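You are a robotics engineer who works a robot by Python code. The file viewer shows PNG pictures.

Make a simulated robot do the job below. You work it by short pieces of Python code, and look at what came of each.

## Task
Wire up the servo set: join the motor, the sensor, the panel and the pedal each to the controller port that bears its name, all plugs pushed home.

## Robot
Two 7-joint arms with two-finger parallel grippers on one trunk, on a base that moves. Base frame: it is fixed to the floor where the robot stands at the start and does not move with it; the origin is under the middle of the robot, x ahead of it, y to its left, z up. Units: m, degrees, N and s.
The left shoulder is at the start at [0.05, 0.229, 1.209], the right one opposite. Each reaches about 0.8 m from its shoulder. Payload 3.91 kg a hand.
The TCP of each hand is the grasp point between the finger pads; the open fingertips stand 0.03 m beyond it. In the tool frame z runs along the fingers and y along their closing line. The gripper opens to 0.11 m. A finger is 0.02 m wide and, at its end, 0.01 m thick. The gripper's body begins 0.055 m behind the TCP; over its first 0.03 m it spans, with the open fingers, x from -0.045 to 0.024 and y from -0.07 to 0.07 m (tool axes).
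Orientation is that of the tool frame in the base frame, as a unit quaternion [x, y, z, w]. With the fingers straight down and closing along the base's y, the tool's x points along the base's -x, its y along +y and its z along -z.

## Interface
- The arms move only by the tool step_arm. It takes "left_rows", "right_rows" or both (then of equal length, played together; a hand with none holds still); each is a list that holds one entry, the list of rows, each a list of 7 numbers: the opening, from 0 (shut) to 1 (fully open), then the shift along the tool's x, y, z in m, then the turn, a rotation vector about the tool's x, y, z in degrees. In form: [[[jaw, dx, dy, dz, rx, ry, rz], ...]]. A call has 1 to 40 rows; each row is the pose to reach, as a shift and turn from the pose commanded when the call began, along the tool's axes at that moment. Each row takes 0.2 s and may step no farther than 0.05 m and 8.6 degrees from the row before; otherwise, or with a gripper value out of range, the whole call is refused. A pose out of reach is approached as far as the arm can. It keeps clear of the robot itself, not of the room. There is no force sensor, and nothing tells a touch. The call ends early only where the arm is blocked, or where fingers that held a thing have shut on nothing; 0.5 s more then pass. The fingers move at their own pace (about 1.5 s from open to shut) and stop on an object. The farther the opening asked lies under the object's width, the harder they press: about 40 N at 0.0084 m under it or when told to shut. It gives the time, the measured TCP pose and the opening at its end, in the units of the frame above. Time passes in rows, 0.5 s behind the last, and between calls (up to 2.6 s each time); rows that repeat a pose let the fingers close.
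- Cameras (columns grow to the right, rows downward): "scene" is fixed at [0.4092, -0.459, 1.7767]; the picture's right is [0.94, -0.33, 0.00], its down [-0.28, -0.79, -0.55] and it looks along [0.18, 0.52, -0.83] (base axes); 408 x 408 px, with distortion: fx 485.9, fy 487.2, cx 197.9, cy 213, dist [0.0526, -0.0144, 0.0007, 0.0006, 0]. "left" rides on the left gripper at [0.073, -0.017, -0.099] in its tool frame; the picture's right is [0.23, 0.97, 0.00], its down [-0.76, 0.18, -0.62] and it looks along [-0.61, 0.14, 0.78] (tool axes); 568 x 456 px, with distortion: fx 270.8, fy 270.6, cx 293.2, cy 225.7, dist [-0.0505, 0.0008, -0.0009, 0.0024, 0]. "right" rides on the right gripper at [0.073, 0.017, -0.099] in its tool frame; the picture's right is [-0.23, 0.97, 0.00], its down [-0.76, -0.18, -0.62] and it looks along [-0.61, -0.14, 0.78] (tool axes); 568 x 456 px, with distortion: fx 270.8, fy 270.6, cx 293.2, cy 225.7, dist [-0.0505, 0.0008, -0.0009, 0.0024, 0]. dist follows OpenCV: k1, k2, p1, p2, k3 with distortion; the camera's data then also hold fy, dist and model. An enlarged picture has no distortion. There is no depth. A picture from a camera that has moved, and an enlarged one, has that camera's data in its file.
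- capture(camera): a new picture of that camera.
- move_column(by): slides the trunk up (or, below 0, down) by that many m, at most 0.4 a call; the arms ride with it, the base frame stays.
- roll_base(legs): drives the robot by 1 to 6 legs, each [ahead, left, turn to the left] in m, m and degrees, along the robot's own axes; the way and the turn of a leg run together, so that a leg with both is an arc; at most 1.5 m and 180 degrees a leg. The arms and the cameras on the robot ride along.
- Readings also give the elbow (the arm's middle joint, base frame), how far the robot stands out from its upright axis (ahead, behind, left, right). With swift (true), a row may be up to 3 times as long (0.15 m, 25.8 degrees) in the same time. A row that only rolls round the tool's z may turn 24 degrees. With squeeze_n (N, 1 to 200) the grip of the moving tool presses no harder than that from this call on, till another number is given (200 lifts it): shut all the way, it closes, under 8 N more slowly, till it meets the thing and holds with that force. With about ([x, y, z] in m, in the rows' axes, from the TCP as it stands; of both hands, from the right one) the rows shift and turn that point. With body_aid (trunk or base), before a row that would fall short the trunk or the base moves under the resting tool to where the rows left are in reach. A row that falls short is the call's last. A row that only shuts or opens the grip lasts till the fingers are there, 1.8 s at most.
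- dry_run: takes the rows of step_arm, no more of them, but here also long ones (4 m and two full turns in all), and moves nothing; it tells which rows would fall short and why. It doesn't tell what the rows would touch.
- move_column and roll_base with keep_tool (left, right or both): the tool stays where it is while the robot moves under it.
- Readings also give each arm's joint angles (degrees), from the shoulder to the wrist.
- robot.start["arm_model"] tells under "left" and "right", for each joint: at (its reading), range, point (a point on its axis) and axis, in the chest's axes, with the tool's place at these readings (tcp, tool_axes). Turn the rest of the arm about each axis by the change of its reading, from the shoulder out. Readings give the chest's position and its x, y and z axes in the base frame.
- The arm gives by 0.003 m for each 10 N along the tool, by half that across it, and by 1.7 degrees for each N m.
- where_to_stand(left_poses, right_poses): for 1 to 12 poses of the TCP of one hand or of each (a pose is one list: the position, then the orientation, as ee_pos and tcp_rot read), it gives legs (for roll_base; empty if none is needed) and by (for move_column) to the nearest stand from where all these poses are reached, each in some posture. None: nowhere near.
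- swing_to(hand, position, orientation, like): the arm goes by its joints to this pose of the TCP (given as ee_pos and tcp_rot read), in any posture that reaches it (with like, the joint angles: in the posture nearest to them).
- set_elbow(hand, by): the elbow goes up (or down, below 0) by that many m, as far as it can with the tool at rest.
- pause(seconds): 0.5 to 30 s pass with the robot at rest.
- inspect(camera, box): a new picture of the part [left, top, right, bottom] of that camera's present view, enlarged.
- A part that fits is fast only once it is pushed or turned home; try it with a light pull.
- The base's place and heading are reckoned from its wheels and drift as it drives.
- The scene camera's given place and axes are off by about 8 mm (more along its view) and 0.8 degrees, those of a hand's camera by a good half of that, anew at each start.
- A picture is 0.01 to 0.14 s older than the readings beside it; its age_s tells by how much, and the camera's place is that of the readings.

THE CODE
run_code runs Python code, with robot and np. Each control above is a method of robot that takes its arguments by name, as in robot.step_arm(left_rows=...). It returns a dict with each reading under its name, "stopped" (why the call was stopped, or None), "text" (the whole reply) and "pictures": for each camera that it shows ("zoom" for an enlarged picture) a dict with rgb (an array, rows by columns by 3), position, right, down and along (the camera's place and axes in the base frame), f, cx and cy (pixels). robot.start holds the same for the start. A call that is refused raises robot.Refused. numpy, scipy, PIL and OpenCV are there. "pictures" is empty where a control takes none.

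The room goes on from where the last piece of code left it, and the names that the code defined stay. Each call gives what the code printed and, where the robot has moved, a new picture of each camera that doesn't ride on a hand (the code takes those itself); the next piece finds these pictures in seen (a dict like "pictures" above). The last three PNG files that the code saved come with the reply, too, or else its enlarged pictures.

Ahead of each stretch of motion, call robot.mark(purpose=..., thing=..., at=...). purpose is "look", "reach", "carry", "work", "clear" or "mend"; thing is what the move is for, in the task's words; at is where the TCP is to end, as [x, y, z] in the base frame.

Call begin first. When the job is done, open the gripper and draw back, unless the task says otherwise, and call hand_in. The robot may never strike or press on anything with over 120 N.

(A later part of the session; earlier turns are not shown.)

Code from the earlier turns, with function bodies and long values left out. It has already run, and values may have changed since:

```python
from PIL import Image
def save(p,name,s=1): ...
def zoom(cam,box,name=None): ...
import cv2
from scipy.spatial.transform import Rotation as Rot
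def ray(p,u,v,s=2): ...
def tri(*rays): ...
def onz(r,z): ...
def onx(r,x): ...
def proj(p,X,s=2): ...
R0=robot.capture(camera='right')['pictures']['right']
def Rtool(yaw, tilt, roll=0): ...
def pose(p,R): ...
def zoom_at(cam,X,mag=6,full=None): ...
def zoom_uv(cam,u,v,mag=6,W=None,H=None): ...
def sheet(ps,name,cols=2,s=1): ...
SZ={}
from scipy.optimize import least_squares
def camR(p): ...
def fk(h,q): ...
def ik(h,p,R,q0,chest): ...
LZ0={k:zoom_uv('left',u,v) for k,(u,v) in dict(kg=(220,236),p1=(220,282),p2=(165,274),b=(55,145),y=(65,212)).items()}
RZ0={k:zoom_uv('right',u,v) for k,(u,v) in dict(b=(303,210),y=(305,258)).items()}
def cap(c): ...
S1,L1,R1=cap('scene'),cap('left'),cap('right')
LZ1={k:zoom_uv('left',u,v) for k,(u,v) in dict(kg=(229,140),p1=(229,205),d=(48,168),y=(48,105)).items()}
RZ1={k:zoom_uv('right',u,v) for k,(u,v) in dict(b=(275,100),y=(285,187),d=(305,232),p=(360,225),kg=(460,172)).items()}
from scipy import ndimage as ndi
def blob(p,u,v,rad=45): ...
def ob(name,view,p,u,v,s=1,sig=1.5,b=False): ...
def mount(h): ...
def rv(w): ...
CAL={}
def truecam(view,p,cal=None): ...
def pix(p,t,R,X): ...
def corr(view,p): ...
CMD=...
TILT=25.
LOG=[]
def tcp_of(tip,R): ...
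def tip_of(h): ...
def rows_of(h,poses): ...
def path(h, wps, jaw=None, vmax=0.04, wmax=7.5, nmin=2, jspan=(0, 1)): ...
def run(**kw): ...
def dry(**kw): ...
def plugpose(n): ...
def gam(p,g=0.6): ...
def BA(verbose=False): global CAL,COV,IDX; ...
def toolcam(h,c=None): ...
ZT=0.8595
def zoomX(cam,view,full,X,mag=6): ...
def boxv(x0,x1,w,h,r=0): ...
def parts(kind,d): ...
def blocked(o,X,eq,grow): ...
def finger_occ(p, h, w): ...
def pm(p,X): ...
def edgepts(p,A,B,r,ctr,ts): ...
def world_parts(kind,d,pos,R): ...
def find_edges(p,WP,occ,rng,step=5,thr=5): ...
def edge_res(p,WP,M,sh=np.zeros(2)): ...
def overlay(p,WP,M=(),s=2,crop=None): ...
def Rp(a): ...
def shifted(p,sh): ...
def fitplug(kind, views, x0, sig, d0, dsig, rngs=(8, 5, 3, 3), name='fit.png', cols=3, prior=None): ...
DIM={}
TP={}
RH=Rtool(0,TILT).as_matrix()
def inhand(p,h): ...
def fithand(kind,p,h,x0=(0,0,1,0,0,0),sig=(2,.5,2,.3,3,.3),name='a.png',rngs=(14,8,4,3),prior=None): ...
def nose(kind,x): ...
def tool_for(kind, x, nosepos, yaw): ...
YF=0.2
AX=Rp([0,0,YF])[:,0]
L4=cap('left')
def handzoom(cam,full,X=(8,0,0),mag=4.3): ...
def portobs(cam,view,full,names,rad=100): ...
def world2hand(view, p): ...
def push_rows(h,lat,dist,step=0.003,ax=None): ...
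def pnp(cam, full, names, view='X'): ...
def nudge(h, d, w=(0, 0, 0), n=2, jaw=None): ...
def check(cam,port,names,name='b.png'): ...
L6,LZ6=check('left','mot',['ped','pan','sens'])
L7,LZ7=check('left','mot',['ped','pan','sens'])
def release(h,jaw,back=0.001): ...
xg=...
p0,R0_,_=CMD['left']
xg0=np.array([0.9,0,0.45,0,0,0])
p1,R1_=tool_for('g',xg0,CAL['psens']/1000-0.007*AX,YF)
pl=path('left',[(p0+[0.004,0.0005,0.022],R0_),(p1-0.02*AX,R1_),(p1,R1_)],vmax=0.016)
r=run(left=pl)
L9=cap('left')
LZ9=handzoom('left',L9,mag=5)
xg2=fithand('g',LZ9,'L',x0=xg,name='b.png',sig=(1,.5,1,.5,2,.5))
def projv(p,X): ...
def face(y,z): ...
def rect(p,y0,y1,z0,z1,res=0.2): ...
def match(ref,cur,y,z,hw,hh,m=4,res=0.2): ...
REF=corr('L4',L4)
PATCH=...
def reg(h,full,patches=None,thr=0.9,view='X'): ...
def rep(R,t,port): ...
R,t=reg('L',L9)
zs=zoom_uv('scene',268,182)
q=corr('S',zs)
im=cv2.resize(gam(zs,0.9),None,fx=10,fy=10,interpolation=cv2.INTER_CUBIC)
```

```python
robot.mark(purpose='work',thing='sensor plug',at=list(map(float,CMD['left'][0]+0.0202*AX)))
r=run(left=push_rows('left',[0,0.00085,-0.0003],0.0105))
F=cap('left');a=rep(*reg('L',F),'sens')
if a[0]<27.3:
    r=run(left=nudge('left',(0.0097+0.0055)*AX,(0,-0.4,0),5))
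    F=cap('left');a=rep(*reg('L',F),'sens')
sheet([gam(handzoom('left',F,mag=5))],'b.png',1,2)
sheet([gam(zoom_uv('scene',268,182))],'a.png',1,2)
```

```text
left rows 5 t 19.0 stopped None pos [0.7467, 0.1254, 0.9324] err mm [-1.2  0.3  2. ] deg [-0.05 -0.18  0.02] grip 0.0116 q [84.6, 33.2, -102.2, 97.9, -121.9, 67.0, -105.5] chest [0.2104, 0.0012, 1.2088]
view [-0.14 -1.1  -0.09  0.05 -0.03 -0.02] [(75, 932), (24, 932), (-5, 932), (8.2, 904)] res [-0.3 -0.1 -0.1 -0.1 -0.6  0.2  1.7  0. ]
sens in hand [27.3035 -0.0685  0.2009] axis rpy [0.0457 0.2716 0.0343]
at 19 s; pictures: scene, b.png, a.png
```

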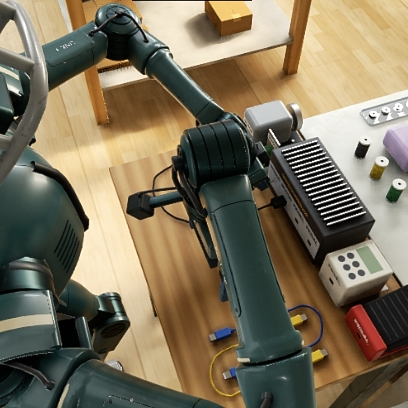

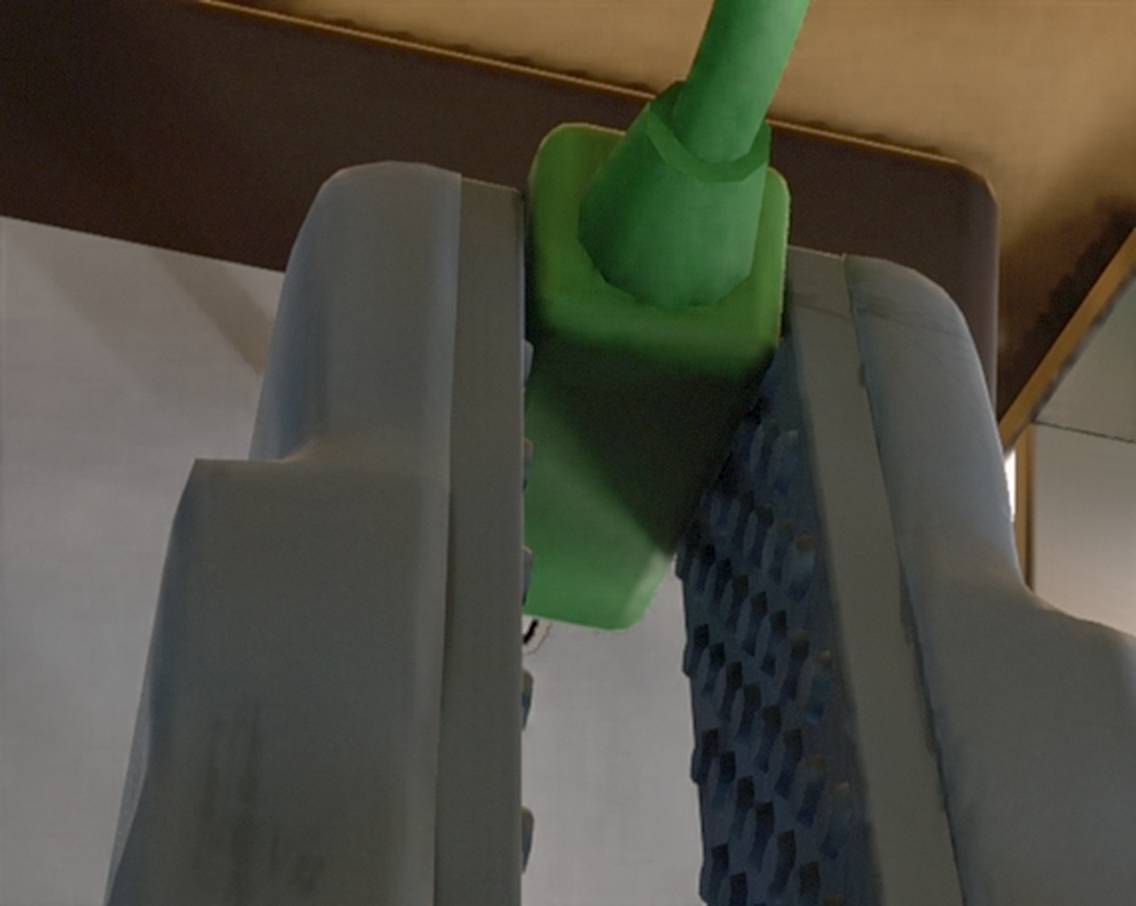

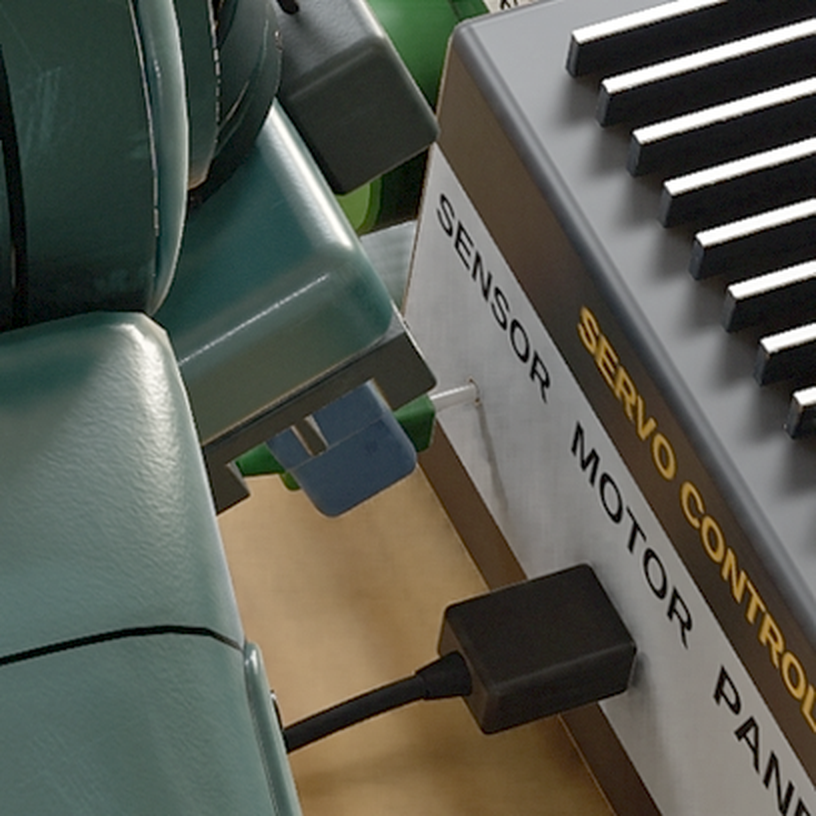

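```python
r=run(left=nudge('left',(0.0097+0.0055)*AX,(0,-0.3,0),5))
F=cap('left');a=rep(*reg('L',F),'sens')
sheet([gam(handzoom('left',F,mag=5))],'b.png',1,2)
sheet([gam(zoom_uv('scene',268,182))],'a.png',1,2)
```

```text
left rows 5 t 20.3 stopped None pos [0.757, 0.1255, 0.9312] err mm [-6.   0.3  0.9] deg [ 0.09  0.48 -0.06] grip 0.0116 q [84.6, 32.0, -101.8, 94.5, -120.0, 66.4, -108.1] chest [0.2099, 0.001, 1.2096]
view [ 0.06 -1.26 -1.03  0.04 -0.01 -0.01] [(75, 932), (24, 932), (-5, 932), (8.2, 904)] res [-0.3 -0.2 -0.1 -0.  -0.6  0.2  1.8  0.1]
sens in hand [16.7097 -0.042   0.1238] axis rpy [-0.0281 -0.2099  0.0895]
at 20 s; pictures: scene, b.png, a.png
```

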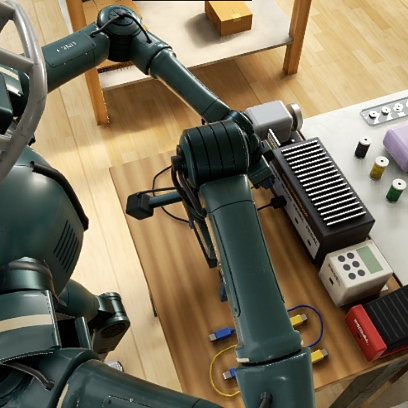

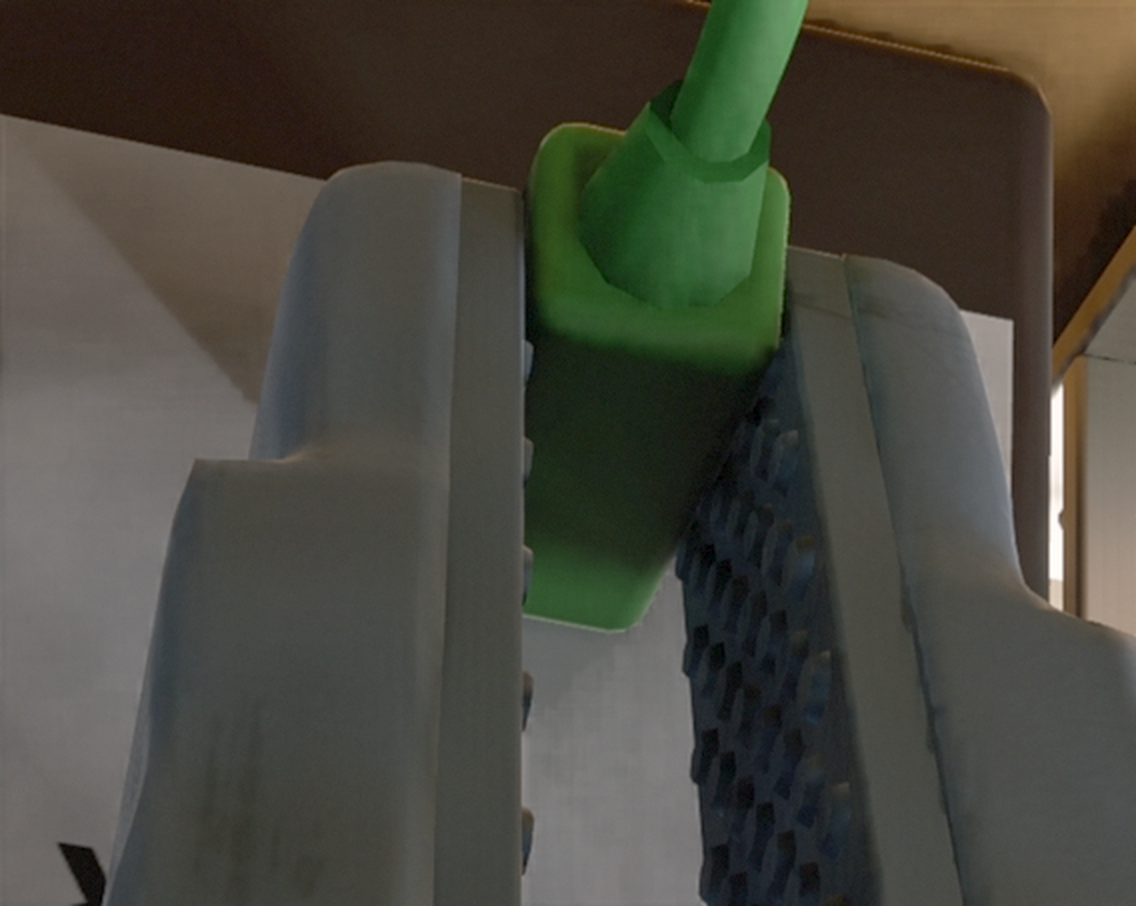

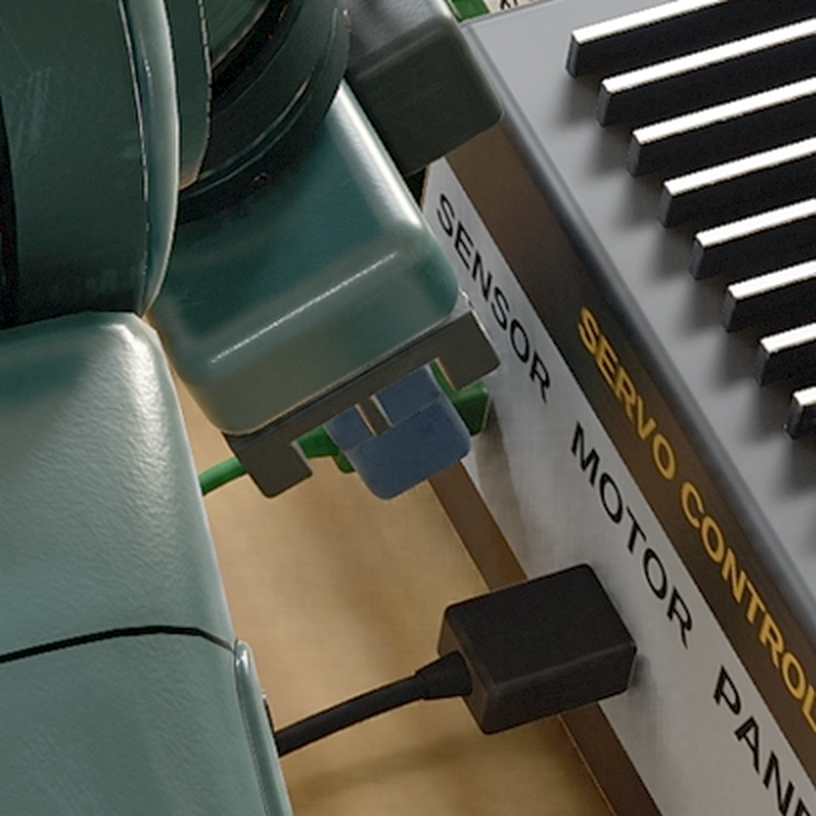

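```python
r=run(left=nudge('left',0.002*AX,(0,-0.3,0),1))
F=cap('left');a1=rep(*reg('L',F),'sens')
defl=0.0277-(36.1-a1[0])/1000;print('given',defl)
r=run(left=nudge('left',-(defl+0.0011)*AX,(0,0.8,0),3))
F=cap('left');a=rep(*reg('L',F),'sens')
sheet([gam(handzoom('left',F,mag=5))],'b.png',1,2)
sheet([gam(zoom_uv('scene',268,182))[140:270,150:280]],'a.png',1,6)
```

```text
left rows 1 t 20.8 stopped None pos [0.7571, 0.1255, 0.9313] err mm [-7.8  0.3  1. ] deg [ 0.2   0.89 -0.04] grip 0.0116 q [84.6, 31.9, -101.8, 94.2, -119.7, 66.4, -108.4] chest [0.2085, 0.0002, 1.2088]
view [-0.16 -0.98 -0.27  0.03 -0.05 -0.01] [(75, 932), (24, 932), (-5, 932), (8.2, 904)] res [-0.2 -0.2 -0.2 -0.1 -0.7 -0.   2.3  0.4]
sens in hand [16.3452  0.0159  0.1845] axis rpy [-0.0523 -0.4693  0.0403]
given 0.007945191843371138
left rows 3 t 21.8 stopped None pos [0.7569, 0.1256, 0.9311] err mm [0.7 0.5 0.7] deg [-0.11 -0.02 -0.22] grip 0.0116 q [84.6, 32.3, -101.8, 95.1, -120.5, 66.4, -107.8] chest [0.2114, 0.0001, 1.2094]
view [-0.48 -1.4   0.09  0.03 -0.05 -0.03] [(75, 932), (24, 932), (-5, 932), (8.2, 904)] res [-0.2 -0.2 -0.1 -0.  -0.8  0.   1.9  0.2]
sens in hand [16.4947 -0.0446  0.1359] axis rpy [ 0.0183 -0.092   0.0509]
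at 22 s; pictures: scene, b.png, a.png
```

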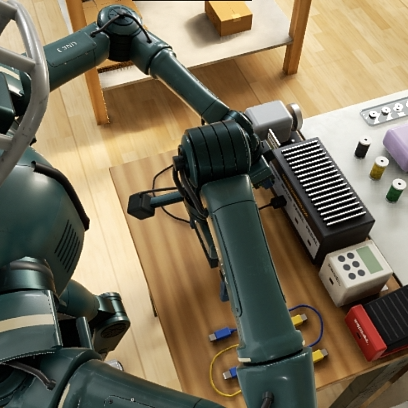

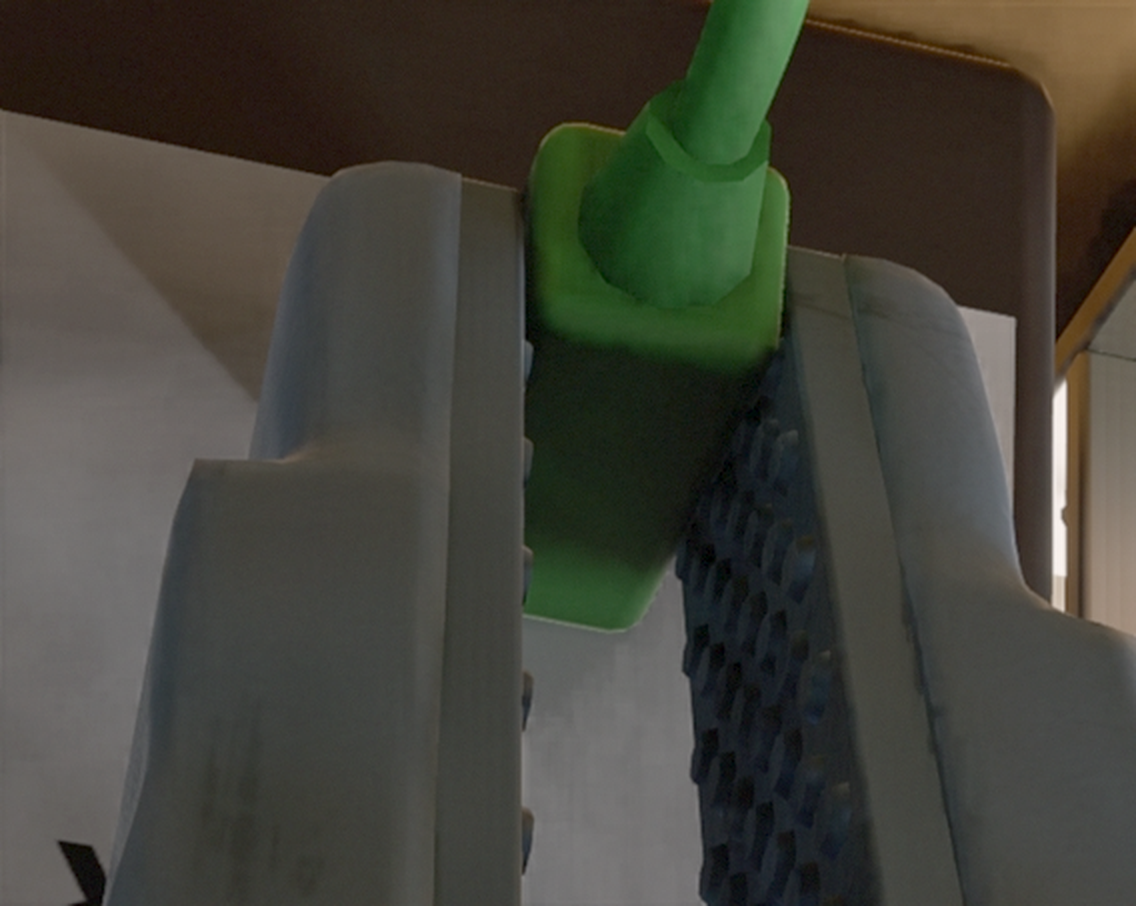

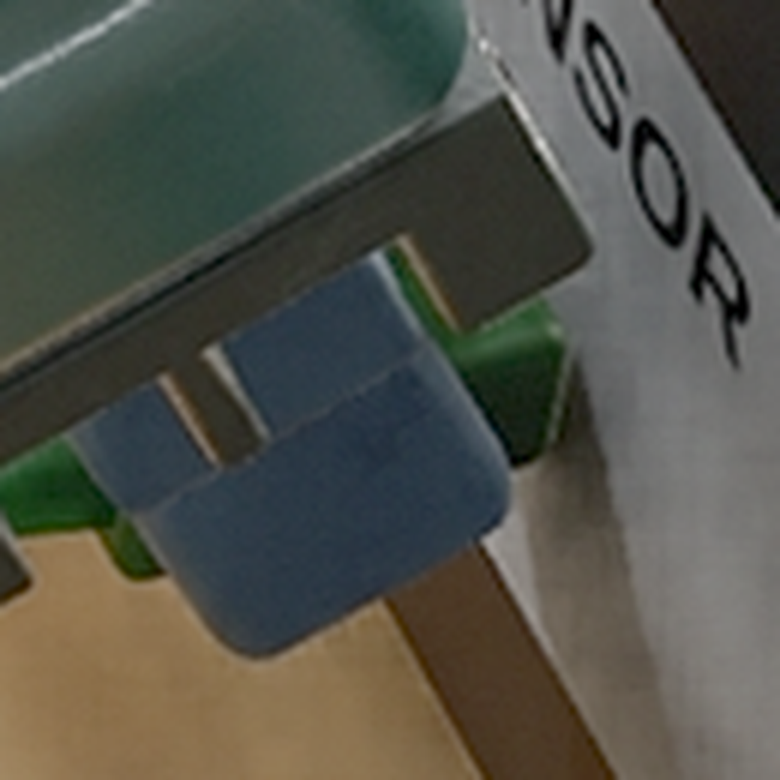

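```python
d0=[30,15.5,14,13,12,8]
for n,k,yaw in(('b1','b',180),('b2','b',180),('y1','y',1),('y2','y',1)):
    m,_=plugpose(n)
    vs=[(corr('R1',RZ1[k]),[],0.01),(corr('S',SZ[n]),[],1),(corr('L0',LZ0[k]),[],1),(corr('R0',RZ0[k]),[],1)]+([(corr('L1',LZ1['y']),[],1)] if k=='y' else [])
    TP[n],DIM[n]=fitplug('u',vs,[m[0]*1000,m[1]*1000,866.3,0,0,yaw],[2,2,1,.5,.5,2],d0,[2]*6,rngs=(5,4,3,3),name={'b1':'a.png','y1':'b.png'}.get(n))
ch=np.array([0.2105,0,1.209])
q=np.array(LOG[-1][3]['left_joint angles'])
for p,yaw in [([0.70,0.08,0.98],20),([0.62,-0.03,0.98],90),([0.565,-0.158,0.91],179),([0.553,-0.158,0.866],179),([0.62,-0.06,0.93],90),([0.77,0.008,0.904],0)]:
    R=Rtool(yaw,TILT);q,e,el=ik('left',tcp_of(p,R),R,q,ch);print(p,yaw,q.round(0),round(e,2),el)
q=np.array(LOG[-1][3]['right_joint angles'])
for p,yaw in [([0.54,-0.30,1.10],-45),([0.54,-0.42,1.03],-90),([0.53,-0.42,0.99],-179)]:
    R=Rtool(yaw,TILT);q,e,el=ik('right',tcp_of(p,R),R,q,ch);print(p,yaw,q.round(0),round(e,2),el)
print('sewing machine corner',tri(ray(corr('R0',R0),115,372,1.5),ray(corr('R1',R1),46,375,2)))
```

```text
u pose [ 553.16 -158.02  865.77   -0.02   -0.04  180.94] sd [0.12 0.03 0.34 0.3  0.19 0.09] dims [29.72 16.03 13.25 12.85 11.88  7.99] shifts [-0.   0.  -1.1 -0.4  0.9  0.4  1.6  0.2] n 263 med 0.35
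u pose [ 554.09 -233.3   865.88   -0.14   -0.01  180.88] sd [0.1  0.07 0.32 0.27 0.17 0.09] dims [29.78 15.89 13.41 12.71 11.94  8.01] shifts [-0.   0.  -1.1 -0.8  1.4  0.7  1.8 -0.2] n 268 med 0.06
u pose [ 693.64 -182.61  866.01    0.22   -0.      3.27] sd [0.15 0.05 0.25 0.3  0.18 0.11] dims [29.94 15.95 13.24 11.47 11.64  8.47] shifts [-0.   0.  -0.2  0.1  0.5  1.   0.7 -0.6  0.  -0.5] n 283 med 0.14
u pose [ 697.8  -257.73  866.08   -0.09   -0.01    3.31] sd [0.14 0.08 0.24 0.3  0.18 0.12] dims [30.04 15.9  13.31 11.52 11.68  8.36] shifts [-0.   0.  -0.2 -0.1  0.7  1.3  1.  -0.8 -0.  -0.5] n 282 med 0.28
[0.7, 0.08, 0.98] 20 [  92.   25.  -97.  107. -115.   89.  -76.] 0.0 [0.5505 0.3402 1.2151]
[0.62, -0.03, 0.98] 90 [ 87.  -7. -92.  76. -95. 112.  -7.] 0.0 [0.5655 0.1724 1.1943]
[0.565, -0.158, 0.91] 179 [ 73. -18. -85.  53. -86.  97.  70.] 0.0 [0.5375 0.1154 1.1262]
[0.553, -0.158, 0.866] 179 [ 69. -18. -88.  52. -88.  93.  69.] 0.0 [0.5296 0.115  1.1038]
[0.62, -0.06, 0.93] 90 [  85.  -14. -100.   67.  -95.  105.   -9.] 0.0 [0.5555 0.1364 1.1799]
[0.77, 0.008, 0.904] 0 [  92.   10. -112.   83. -112.   63.  -97.] 0.0 [0.5688 0.2668 1.2113]
[0.54, -0.3, 1.1] -45 [ 95.  69. -70. 143. -93. 114. -66.] 0.0 [ 0.3865 -0.5123  1.2262]
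[0.54, -0.42, 1.03] -90 [  84.   82.  -80.  129. -106.  112.  -47.] 0.0 [ 0.3225 -0.5333  1.2066]
[0.53, -0.42, 0.99] -179 [ 80.  78. -82. 103. -82. 111.  26.] 0.0 [ 0.3432 -0.5282  1.1975]
sewing machine corner (array([ 0.6049, -0.8889,  0.7589]), array([0.0023, 0.0023]))
at 22 s; pictures: a.png, b.png
```

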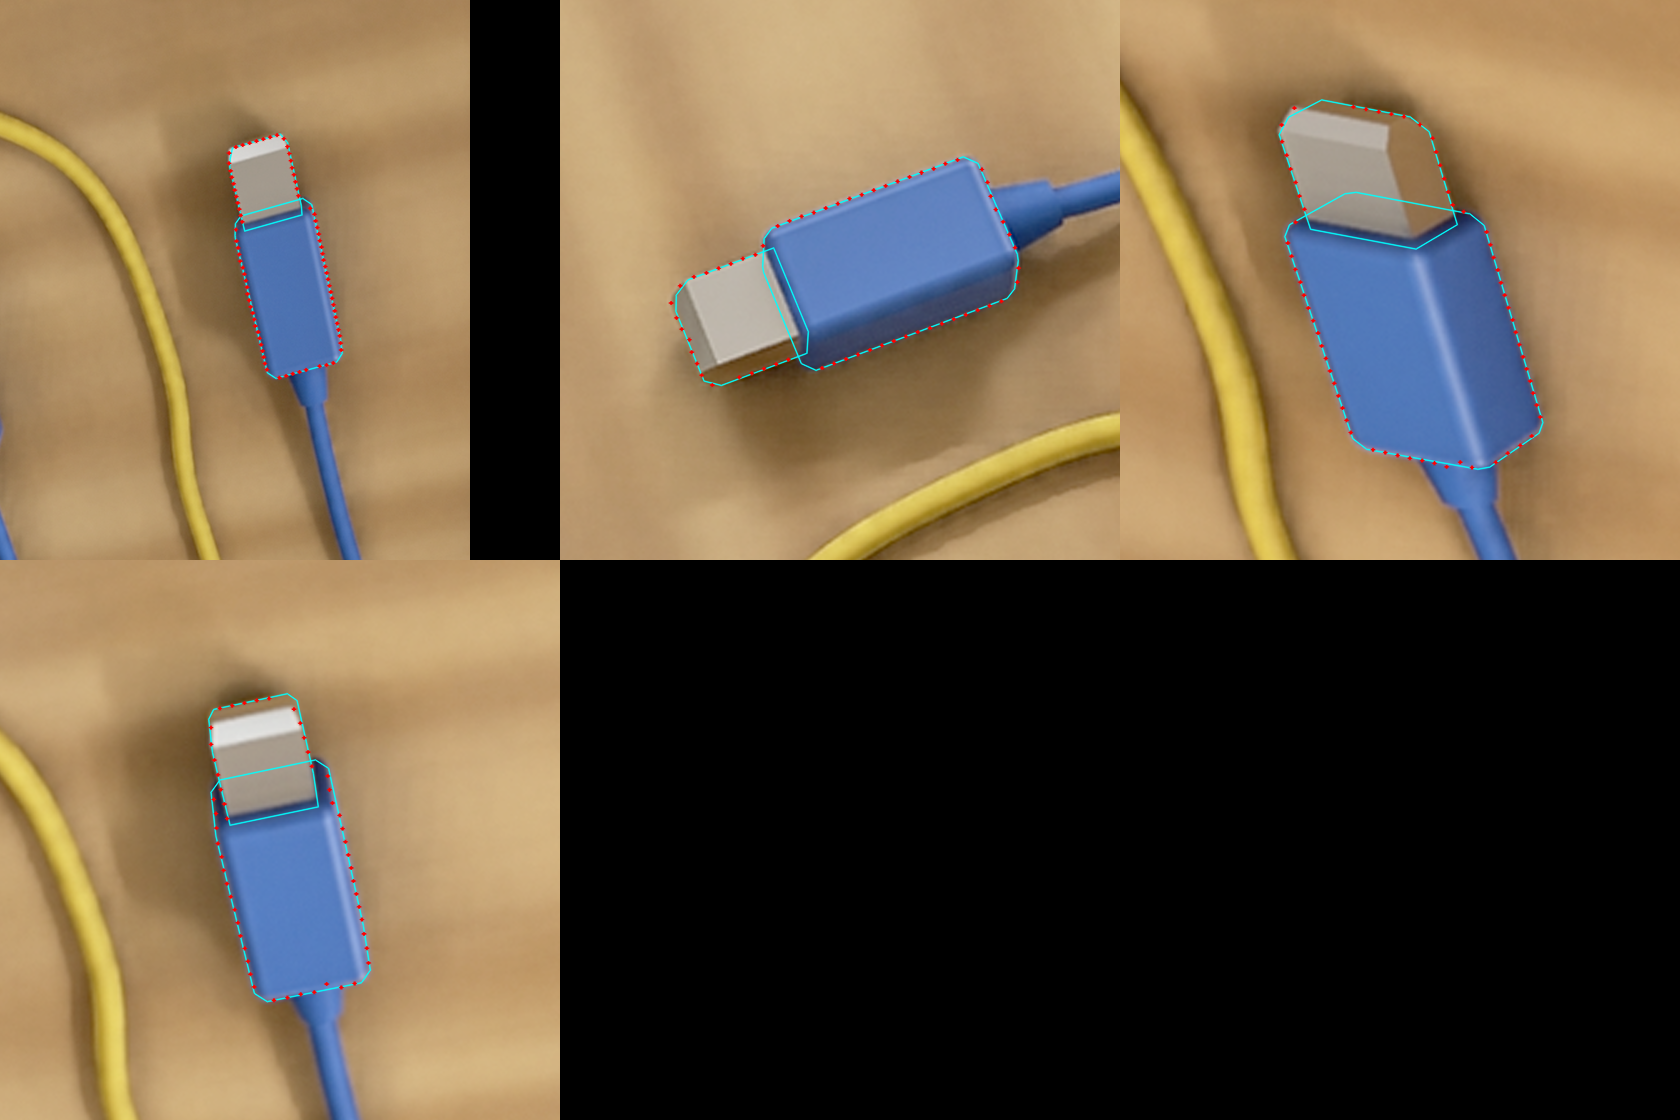

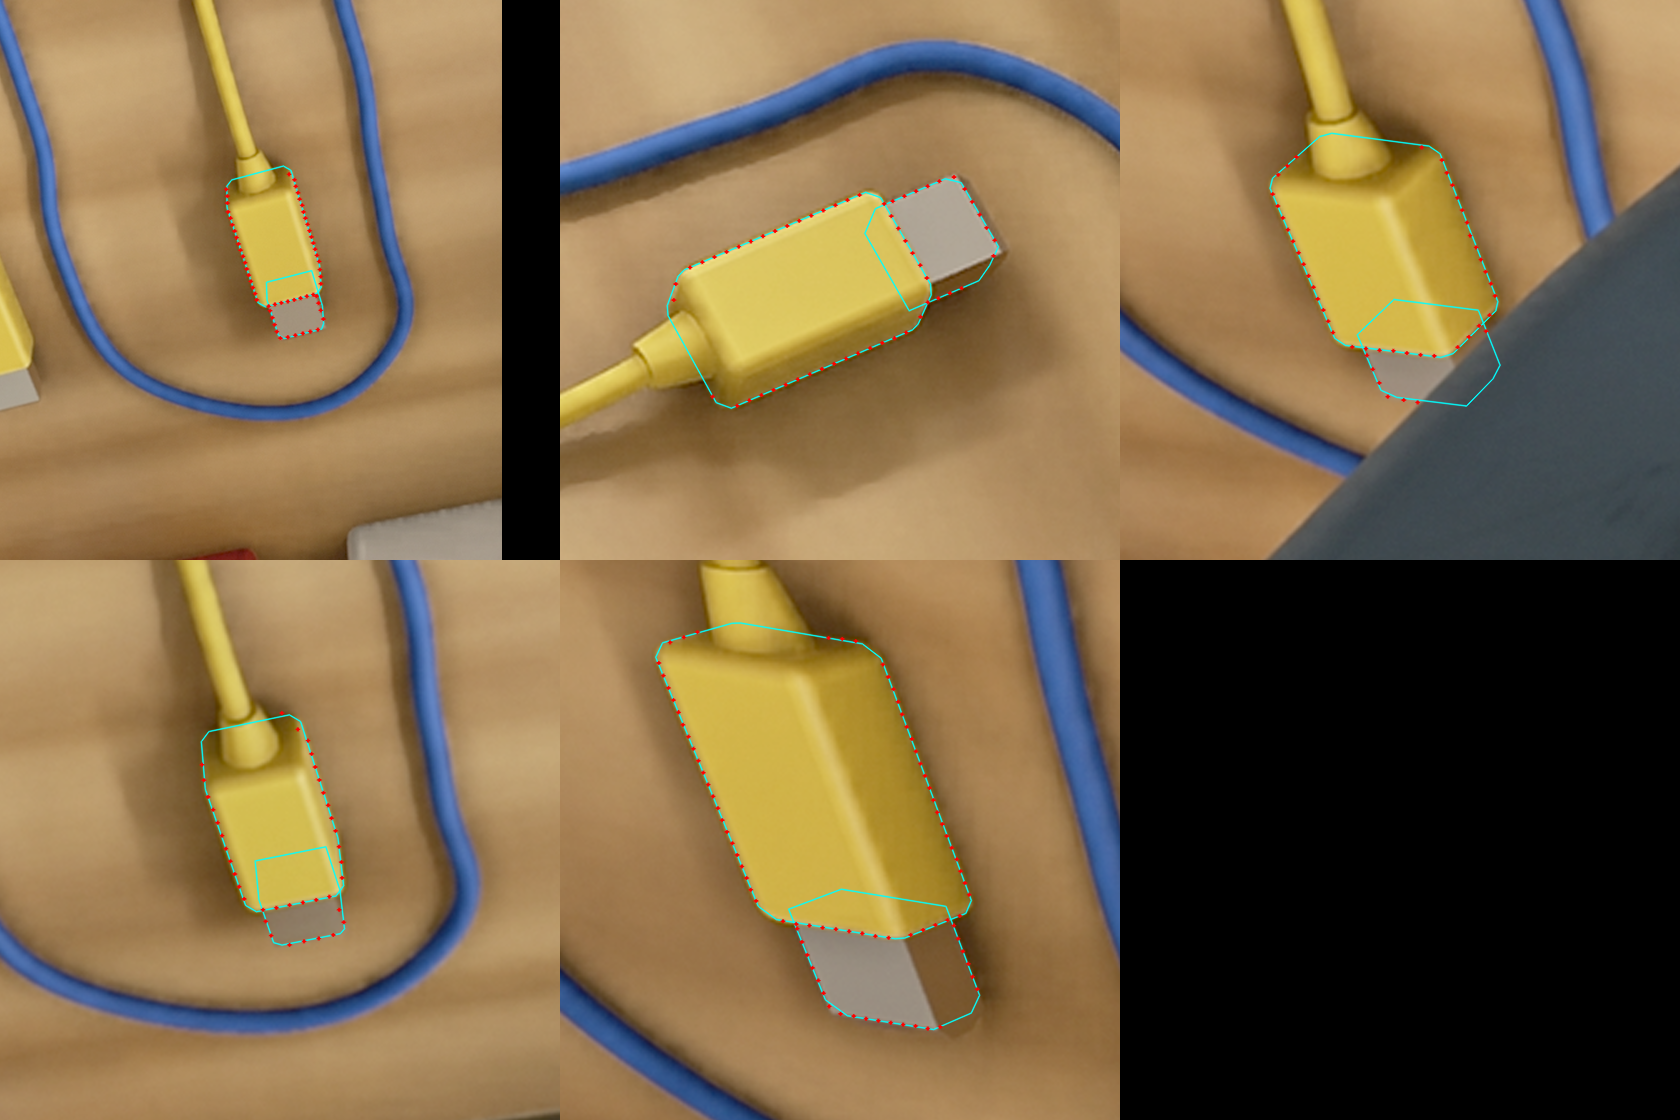

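```python
CH=[2.,0.,2.];DIM['u']=np.array([29.9,15.95,13.25,13,11.9,8])
def W(tip,yaw,tilt=TILT): R=Rtool(yaw,tilt);return (tcp_of(tip,R),R)
p0,R0_,_=CMD['left'];up=p0-R0_.apply([0,0,0.03])
gb,Rb=W([0.5535,-0.158,ZT+0.0060],180.9);pre=gb-Rb.apply([0,0,0.04])
j=CMD['left'][2];CMD['left'][2]=0.26
plL=path('left',[(up,R0_),W([0.65,0.01,0.955],85),W([0.585,-0.12,0.925],150),(pre,Rb)],jaw=0.28,vmax=0.02,wmax=7.7)
CMD['left'][2]=j
plR=path('right',[W([0.57,-0.36,1.09],-55,15),W([0.55,-0.43,1.01],-120,20),W([0.545,-0.42,0.97],-179)],jaw=0.3,vmax=0.035,wmax=7.7)
print(len(plL),len(plR))
dry(left=plL,right=plR)
for a,b in list(zip(plL,plR+[plR[-1]]*10))[::3]: print(a[0],b[0],np.linalg.norm((a[0]-a[1].apply([0,0,.15]))-(b[0]-b[1].apply([0,0,.1]))).round(2))
```

```text
25 24
Traceback (most recent call last):
  File "code30", line 11, in <module>
    dry(left=plL,right=plR)
    ~~~^^^^^^^^^^^^^^^^^^^^
  File "code12", line 37, in dry
    r=robot.dry_run(**{h+'_rows':[rows_of(h,v)] for h,v in kw.items()});print(r['text']);return r
Refused: give rows for one hand, or as many for the one as for the other
at 22 s; pictures: none, as the robot has not moved
```

```python
plR=plR+[plR[-1]]*(len(plL)-len(plR))
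dry(left=plL,right=plR)
for a,b in list(zip(plL,plR))[::3]: print(a[0],b[0],np.linalg.norm((a[0]-a[1].apply([0,0,.15]))-(b[0]-b[1].apply([0,0,.1]))).round(2))
dry(left=plL+[(gb,Rb,0.26)],right=plR+[plR[-1]])
```

```text
left hand would fall short: row 25 (row 25: joint 2 at its end (1 is at the shoulder); short by 0.003 m and 339.0 degrees; another posture of the arm reaches the last pose; with body_aid the robot looks for a place from which the rows are in reach)
[0.7531 0.1251 0.9384] [ 0.5292 -0.1695  1.2061] 0.41
[0.728  0.1191 0.9656] [ 0.5509 -0.2638  1.1678] 0.42
[0.6982 0.0848 0.9758] [ 0.5648 -0.3407  1.1287] 0.4
[0.6694 0.0354 0.981 ] [ 0.5636 -0.3818  1.0934] 0.35
[ 0.644  -0.0119  0.9819] [ 0.5579 -0.4113  1.0611] 0.32
[ 0.6208 -0.0639  0.973 ] [ 0.5551 -0.4211  1.0354] 0.28
[ 0.6013 -0.1132  0.9577] [ 0.5554 -0.421   1.0153] 0.26
[ 0.5882 -0.145   0.9408] [ 0.5569 -0.4202  1.0006] 0.26
[ 0.5831 -0.1575  0.9289] [ 0.5577 -0.4198  0.9972] 0.27
left hand would fall short: row 25 (row 25: joint 2 at its end (1 is at the shoulder); short by 0.003 m and 339.0 degrees; another posture of the arm reaches the last pose; with body_aid the robot looks for a place from which the rows are in reach)
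at 22 s; pictures: scene
```

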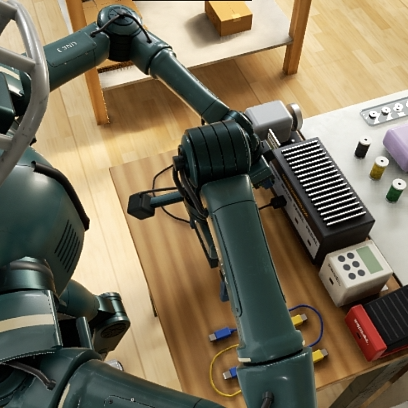

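```python
def rows_of(h,poses):
    p0,R0_,_=CMD[h];out=[];prev=np.zeros(3)
    for p,R,j in poses:
        w=np.degrees((R0_.inv()*R).as_rotvec());n=np.linalg.norm(w)
        if n>90:
            w2=w*(n-360)/n
            if np.linalg.norm(w2-prev)<np.linalg.norm(w-prev): w=w2
        prev=w;out.append([float(j)]+[float(a) for a in R0_.inv().apply(p-p0)]+[float(a) for a in w])
    return out
dry(left=plL,right=plR)
r=dry(left=plL+[(gb,Rb,0.26)],right=plR+[plR[-1]]);print({k:v for k,v in r.items() if k!='pictures'})
ex=[(gb,Rb,0.26)]+[W(*a)+(0.,) for a in (([0.556,-0.155,0.89],178),([0.585,-0.10,0.925],135),([0.63,-0.05,0.935],90),([0.69,-0.01,0.925],45),([0.735,0.008,0.904],0))]
dry(left=plL+ex,right=plR+[plR[-1]]*len(ex))
```

```text
every row is in reach
every row is in reach
{'stopped': None, 'text': 'every row is in reach', 'every row is in reach': ''}
every row is in reach
at 22 s; pictures: scene
```

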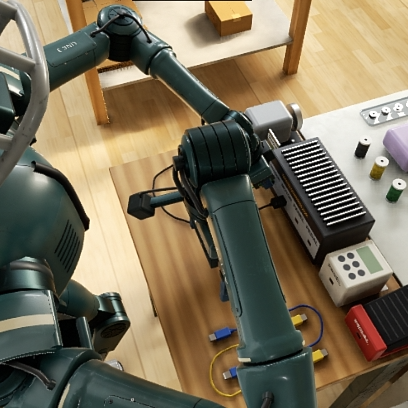

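```python
robot.mark(purpose='clear',thing='sensor plug',at=list(map(float,up)))
r=run(left=[(CMD['left'][0],CMD['left'][1],0.26)])
robot.mark(purpose='reach',thing='panel lead, first plug',at=list(map(float,gb)))
r=run(left=plL,right=plR)
L10=cap('left');save(L10,'l.png',2);R10=cap('right');save(R10,'r.png',1.5)
z=zoomX('left','L10',L10,TP['b1'][:3]/1000+[-0.005,0,0],5.5)
xb,_=fitplug('u',[(corr('L10',z),finger_occ(corr('L10',z),'L',30),0.01)],TP['b1'],[3,3,2,.5,.5,2],DIM['u'],[.003]*6,rngs=(16,10,5,3),name='a.png')
```

```text
left rows 1 t 22.6 stopped None pos [0.7555, 0.1245, 0.9324] err mm [-0.7 -0.6  2. ] deg [-0.03 -0.16 -0.09] grip 0.029 q [84.6, 32.5, -101.8, 95.5, -120.7, 66.5, -107.4] chest [0.211, 0.0002, 1.2094]
left rows 25 t 28.1 stopped None pos [0.5823, -0.1565, 0.9297] err mm [-0.8  1.   0.8] deg [-0.1   0.18 -0.29] grip 0.0316 q [81.7, -18.0, -101.2, 51.5, -67.1, 87.3, 68.1] chest [0.2111, -0.0, 1.2082]
right rows 25 t 28.1 stopped None pos [0.5558, -0.4188, 0.9972] err mm [-1.9  1.   0. ] deg [-0.11 -0.29  0.08] grip 0.0337 q [92.2, 75.1, -99.6, 99.9, -80.7, 105.3, 24.5] chest [0.2111, -0.0, 1.2082]
u pose [ 554.23 -156.09  865.43   -0.32   -0.22  180.9 ] sd [0.21 0.04 0.18 0.18 0.15 0.07] dims [29.9  15.95 13.25 13.   11.9   8.  ] shifts [0. 0.] n 139 med 0.35
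at 28 s; pictures: scene, l.png, r.png, a.png
```

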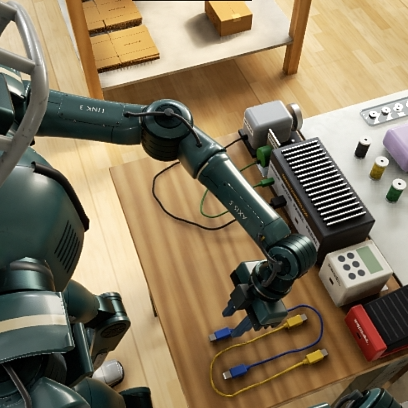

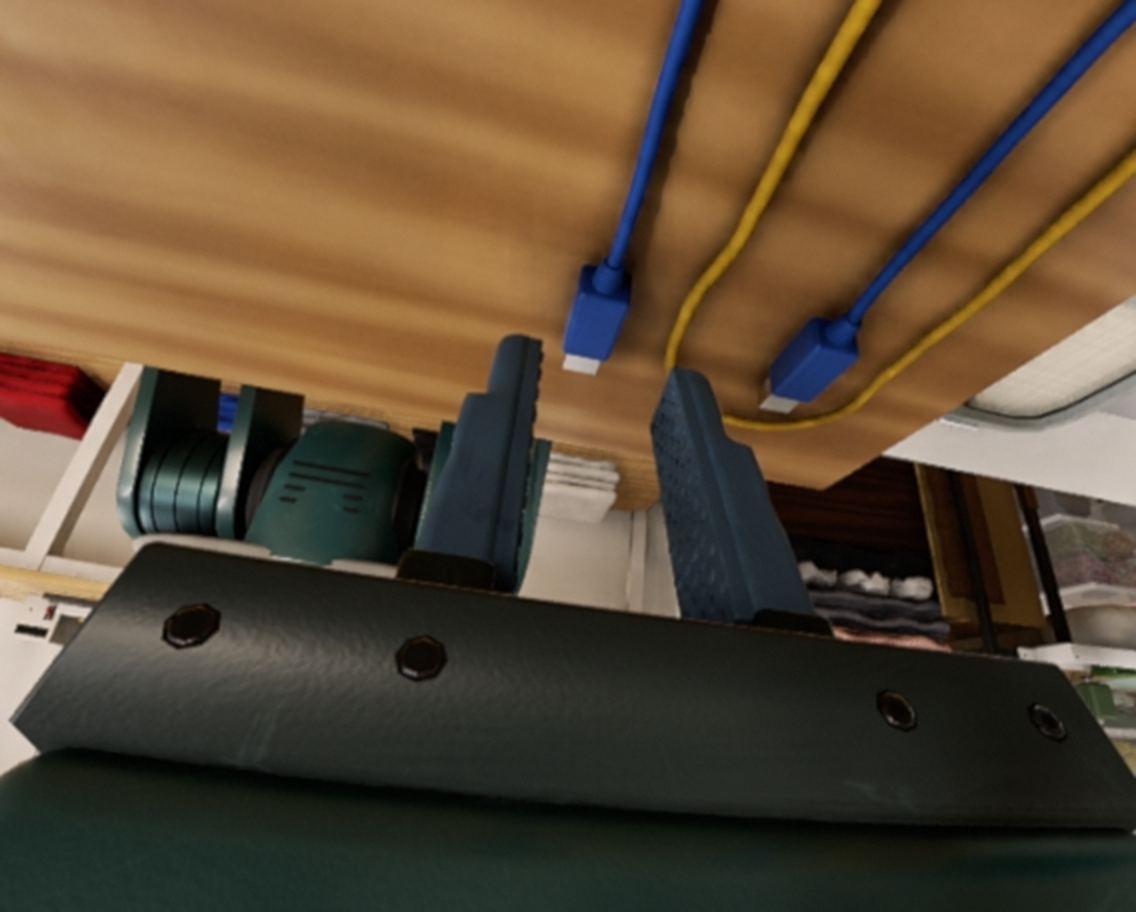

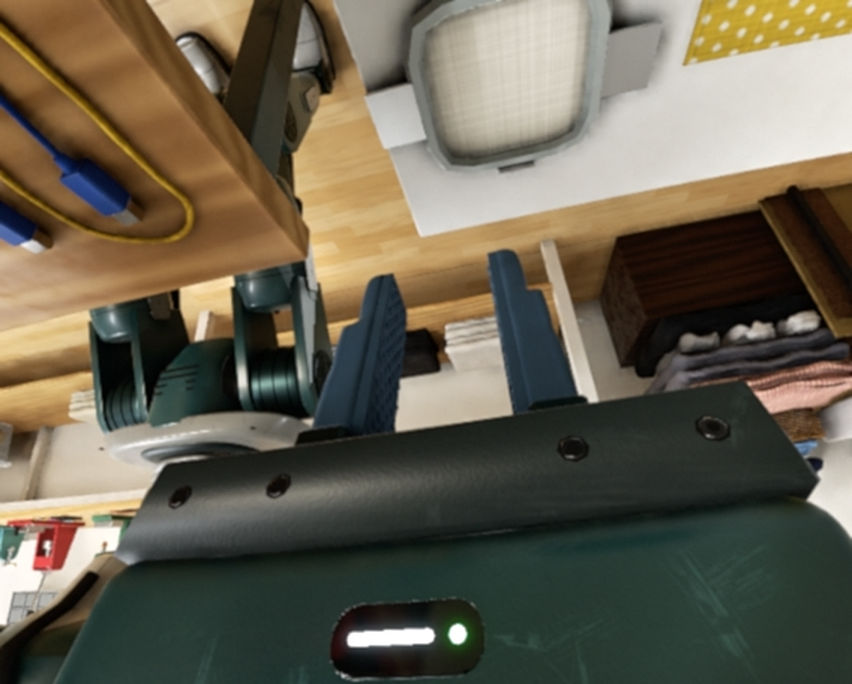

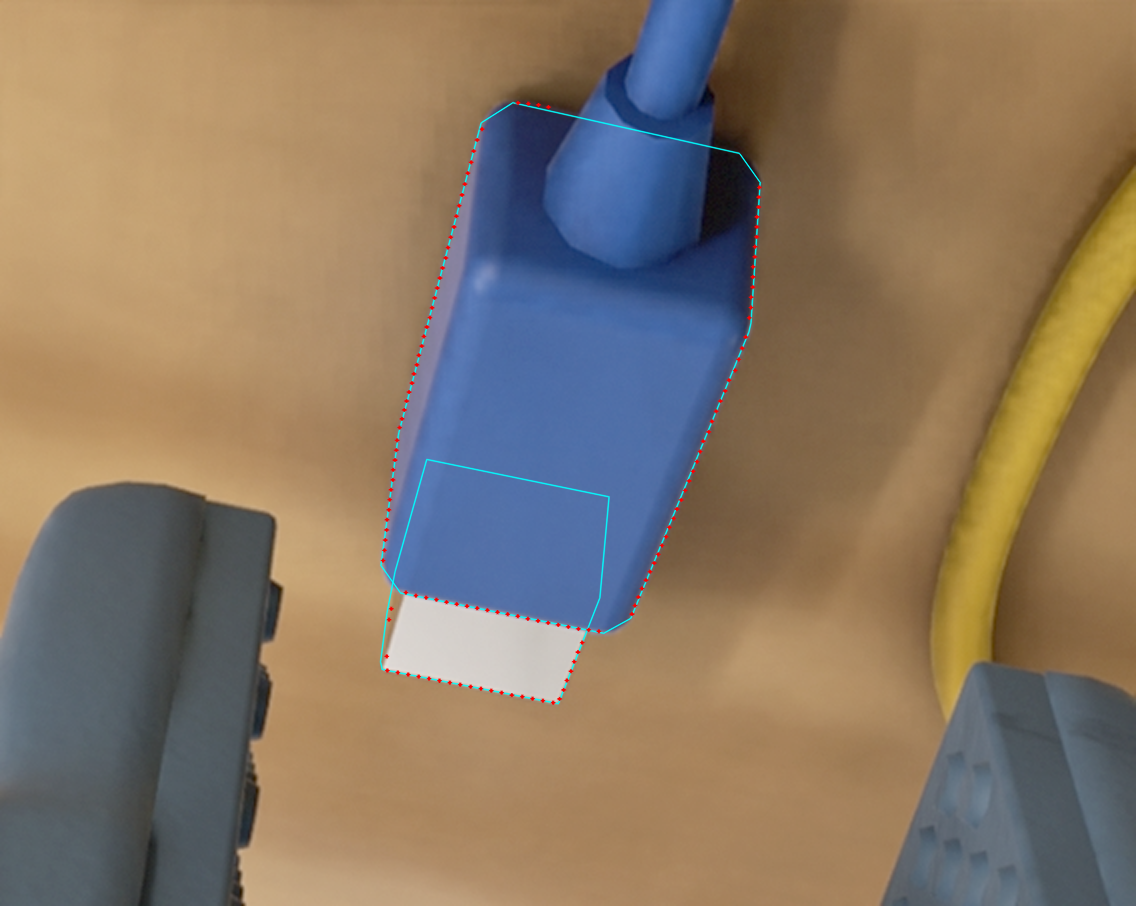

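```python
def grasp_target(h,view,full,xw,want=(0.5,0,0.6)):
    R,t=world2hand(view,full);ph=R@xw[:3]+t;dh=R@Rp(xw[3:])[:,0]
    Rh=CMD[h][1].as_matrix()@RH.T;pw=tip_of(h)+Rh@ph/1000;d=Rh@dh;yaw=np.degrees(np.arctan2(d[1],d[0]))
    print('plug in commanded frame',pw,yaw)
    return W(pw-Rp([0,0,yaw])@np.array(want)/1000,yaw)
g,Rg=grasp_target('left','L10',L10,xb)
r=run(left=path('left',[(g,Rg)],jaw=0.24,vmax=0.012)+[(g,Rg,0.0)])
L11=cap('left');save(L11,'l.png',2);LZ11=handzoom('left',L11,mag=5)
xb1=fithand('u',LZ11,'L',x0=(0.5,0,0.6,0,0,0),sig=(1,.5,1,.3,1,.3));print(nose('u',xb1))
```

```text
plug in commanded frame [ 0.5549 -0.1573  0.8652] -178.88855416185538
left rows 5 t 29.7 stopped None pos [0.5666, -0.1578, 0.8921] err mm [-1.5 -0.8  0.3] deg [-0.11 -0.04 -0.03] grip 0.0147 q [77.9, -17.8, -103.8, 53.1, -69.2, 83.0, 69.2] chest [0.2111, -0.0001, 1.2082]
u pose [ 0.51 -0.2   1.73 -0.1  -0.02  0.24] sd [0.25 0.06 0.18 0.24 0.17 0.09] dims [29.9  15.95 13.25 13.   11.9   8.  ] shifts [-0.  0.] n 48 med 0.33
[28.4557 -0.0795  1.7405]
at 30 s; pictures: scene, l.png, a.png
```

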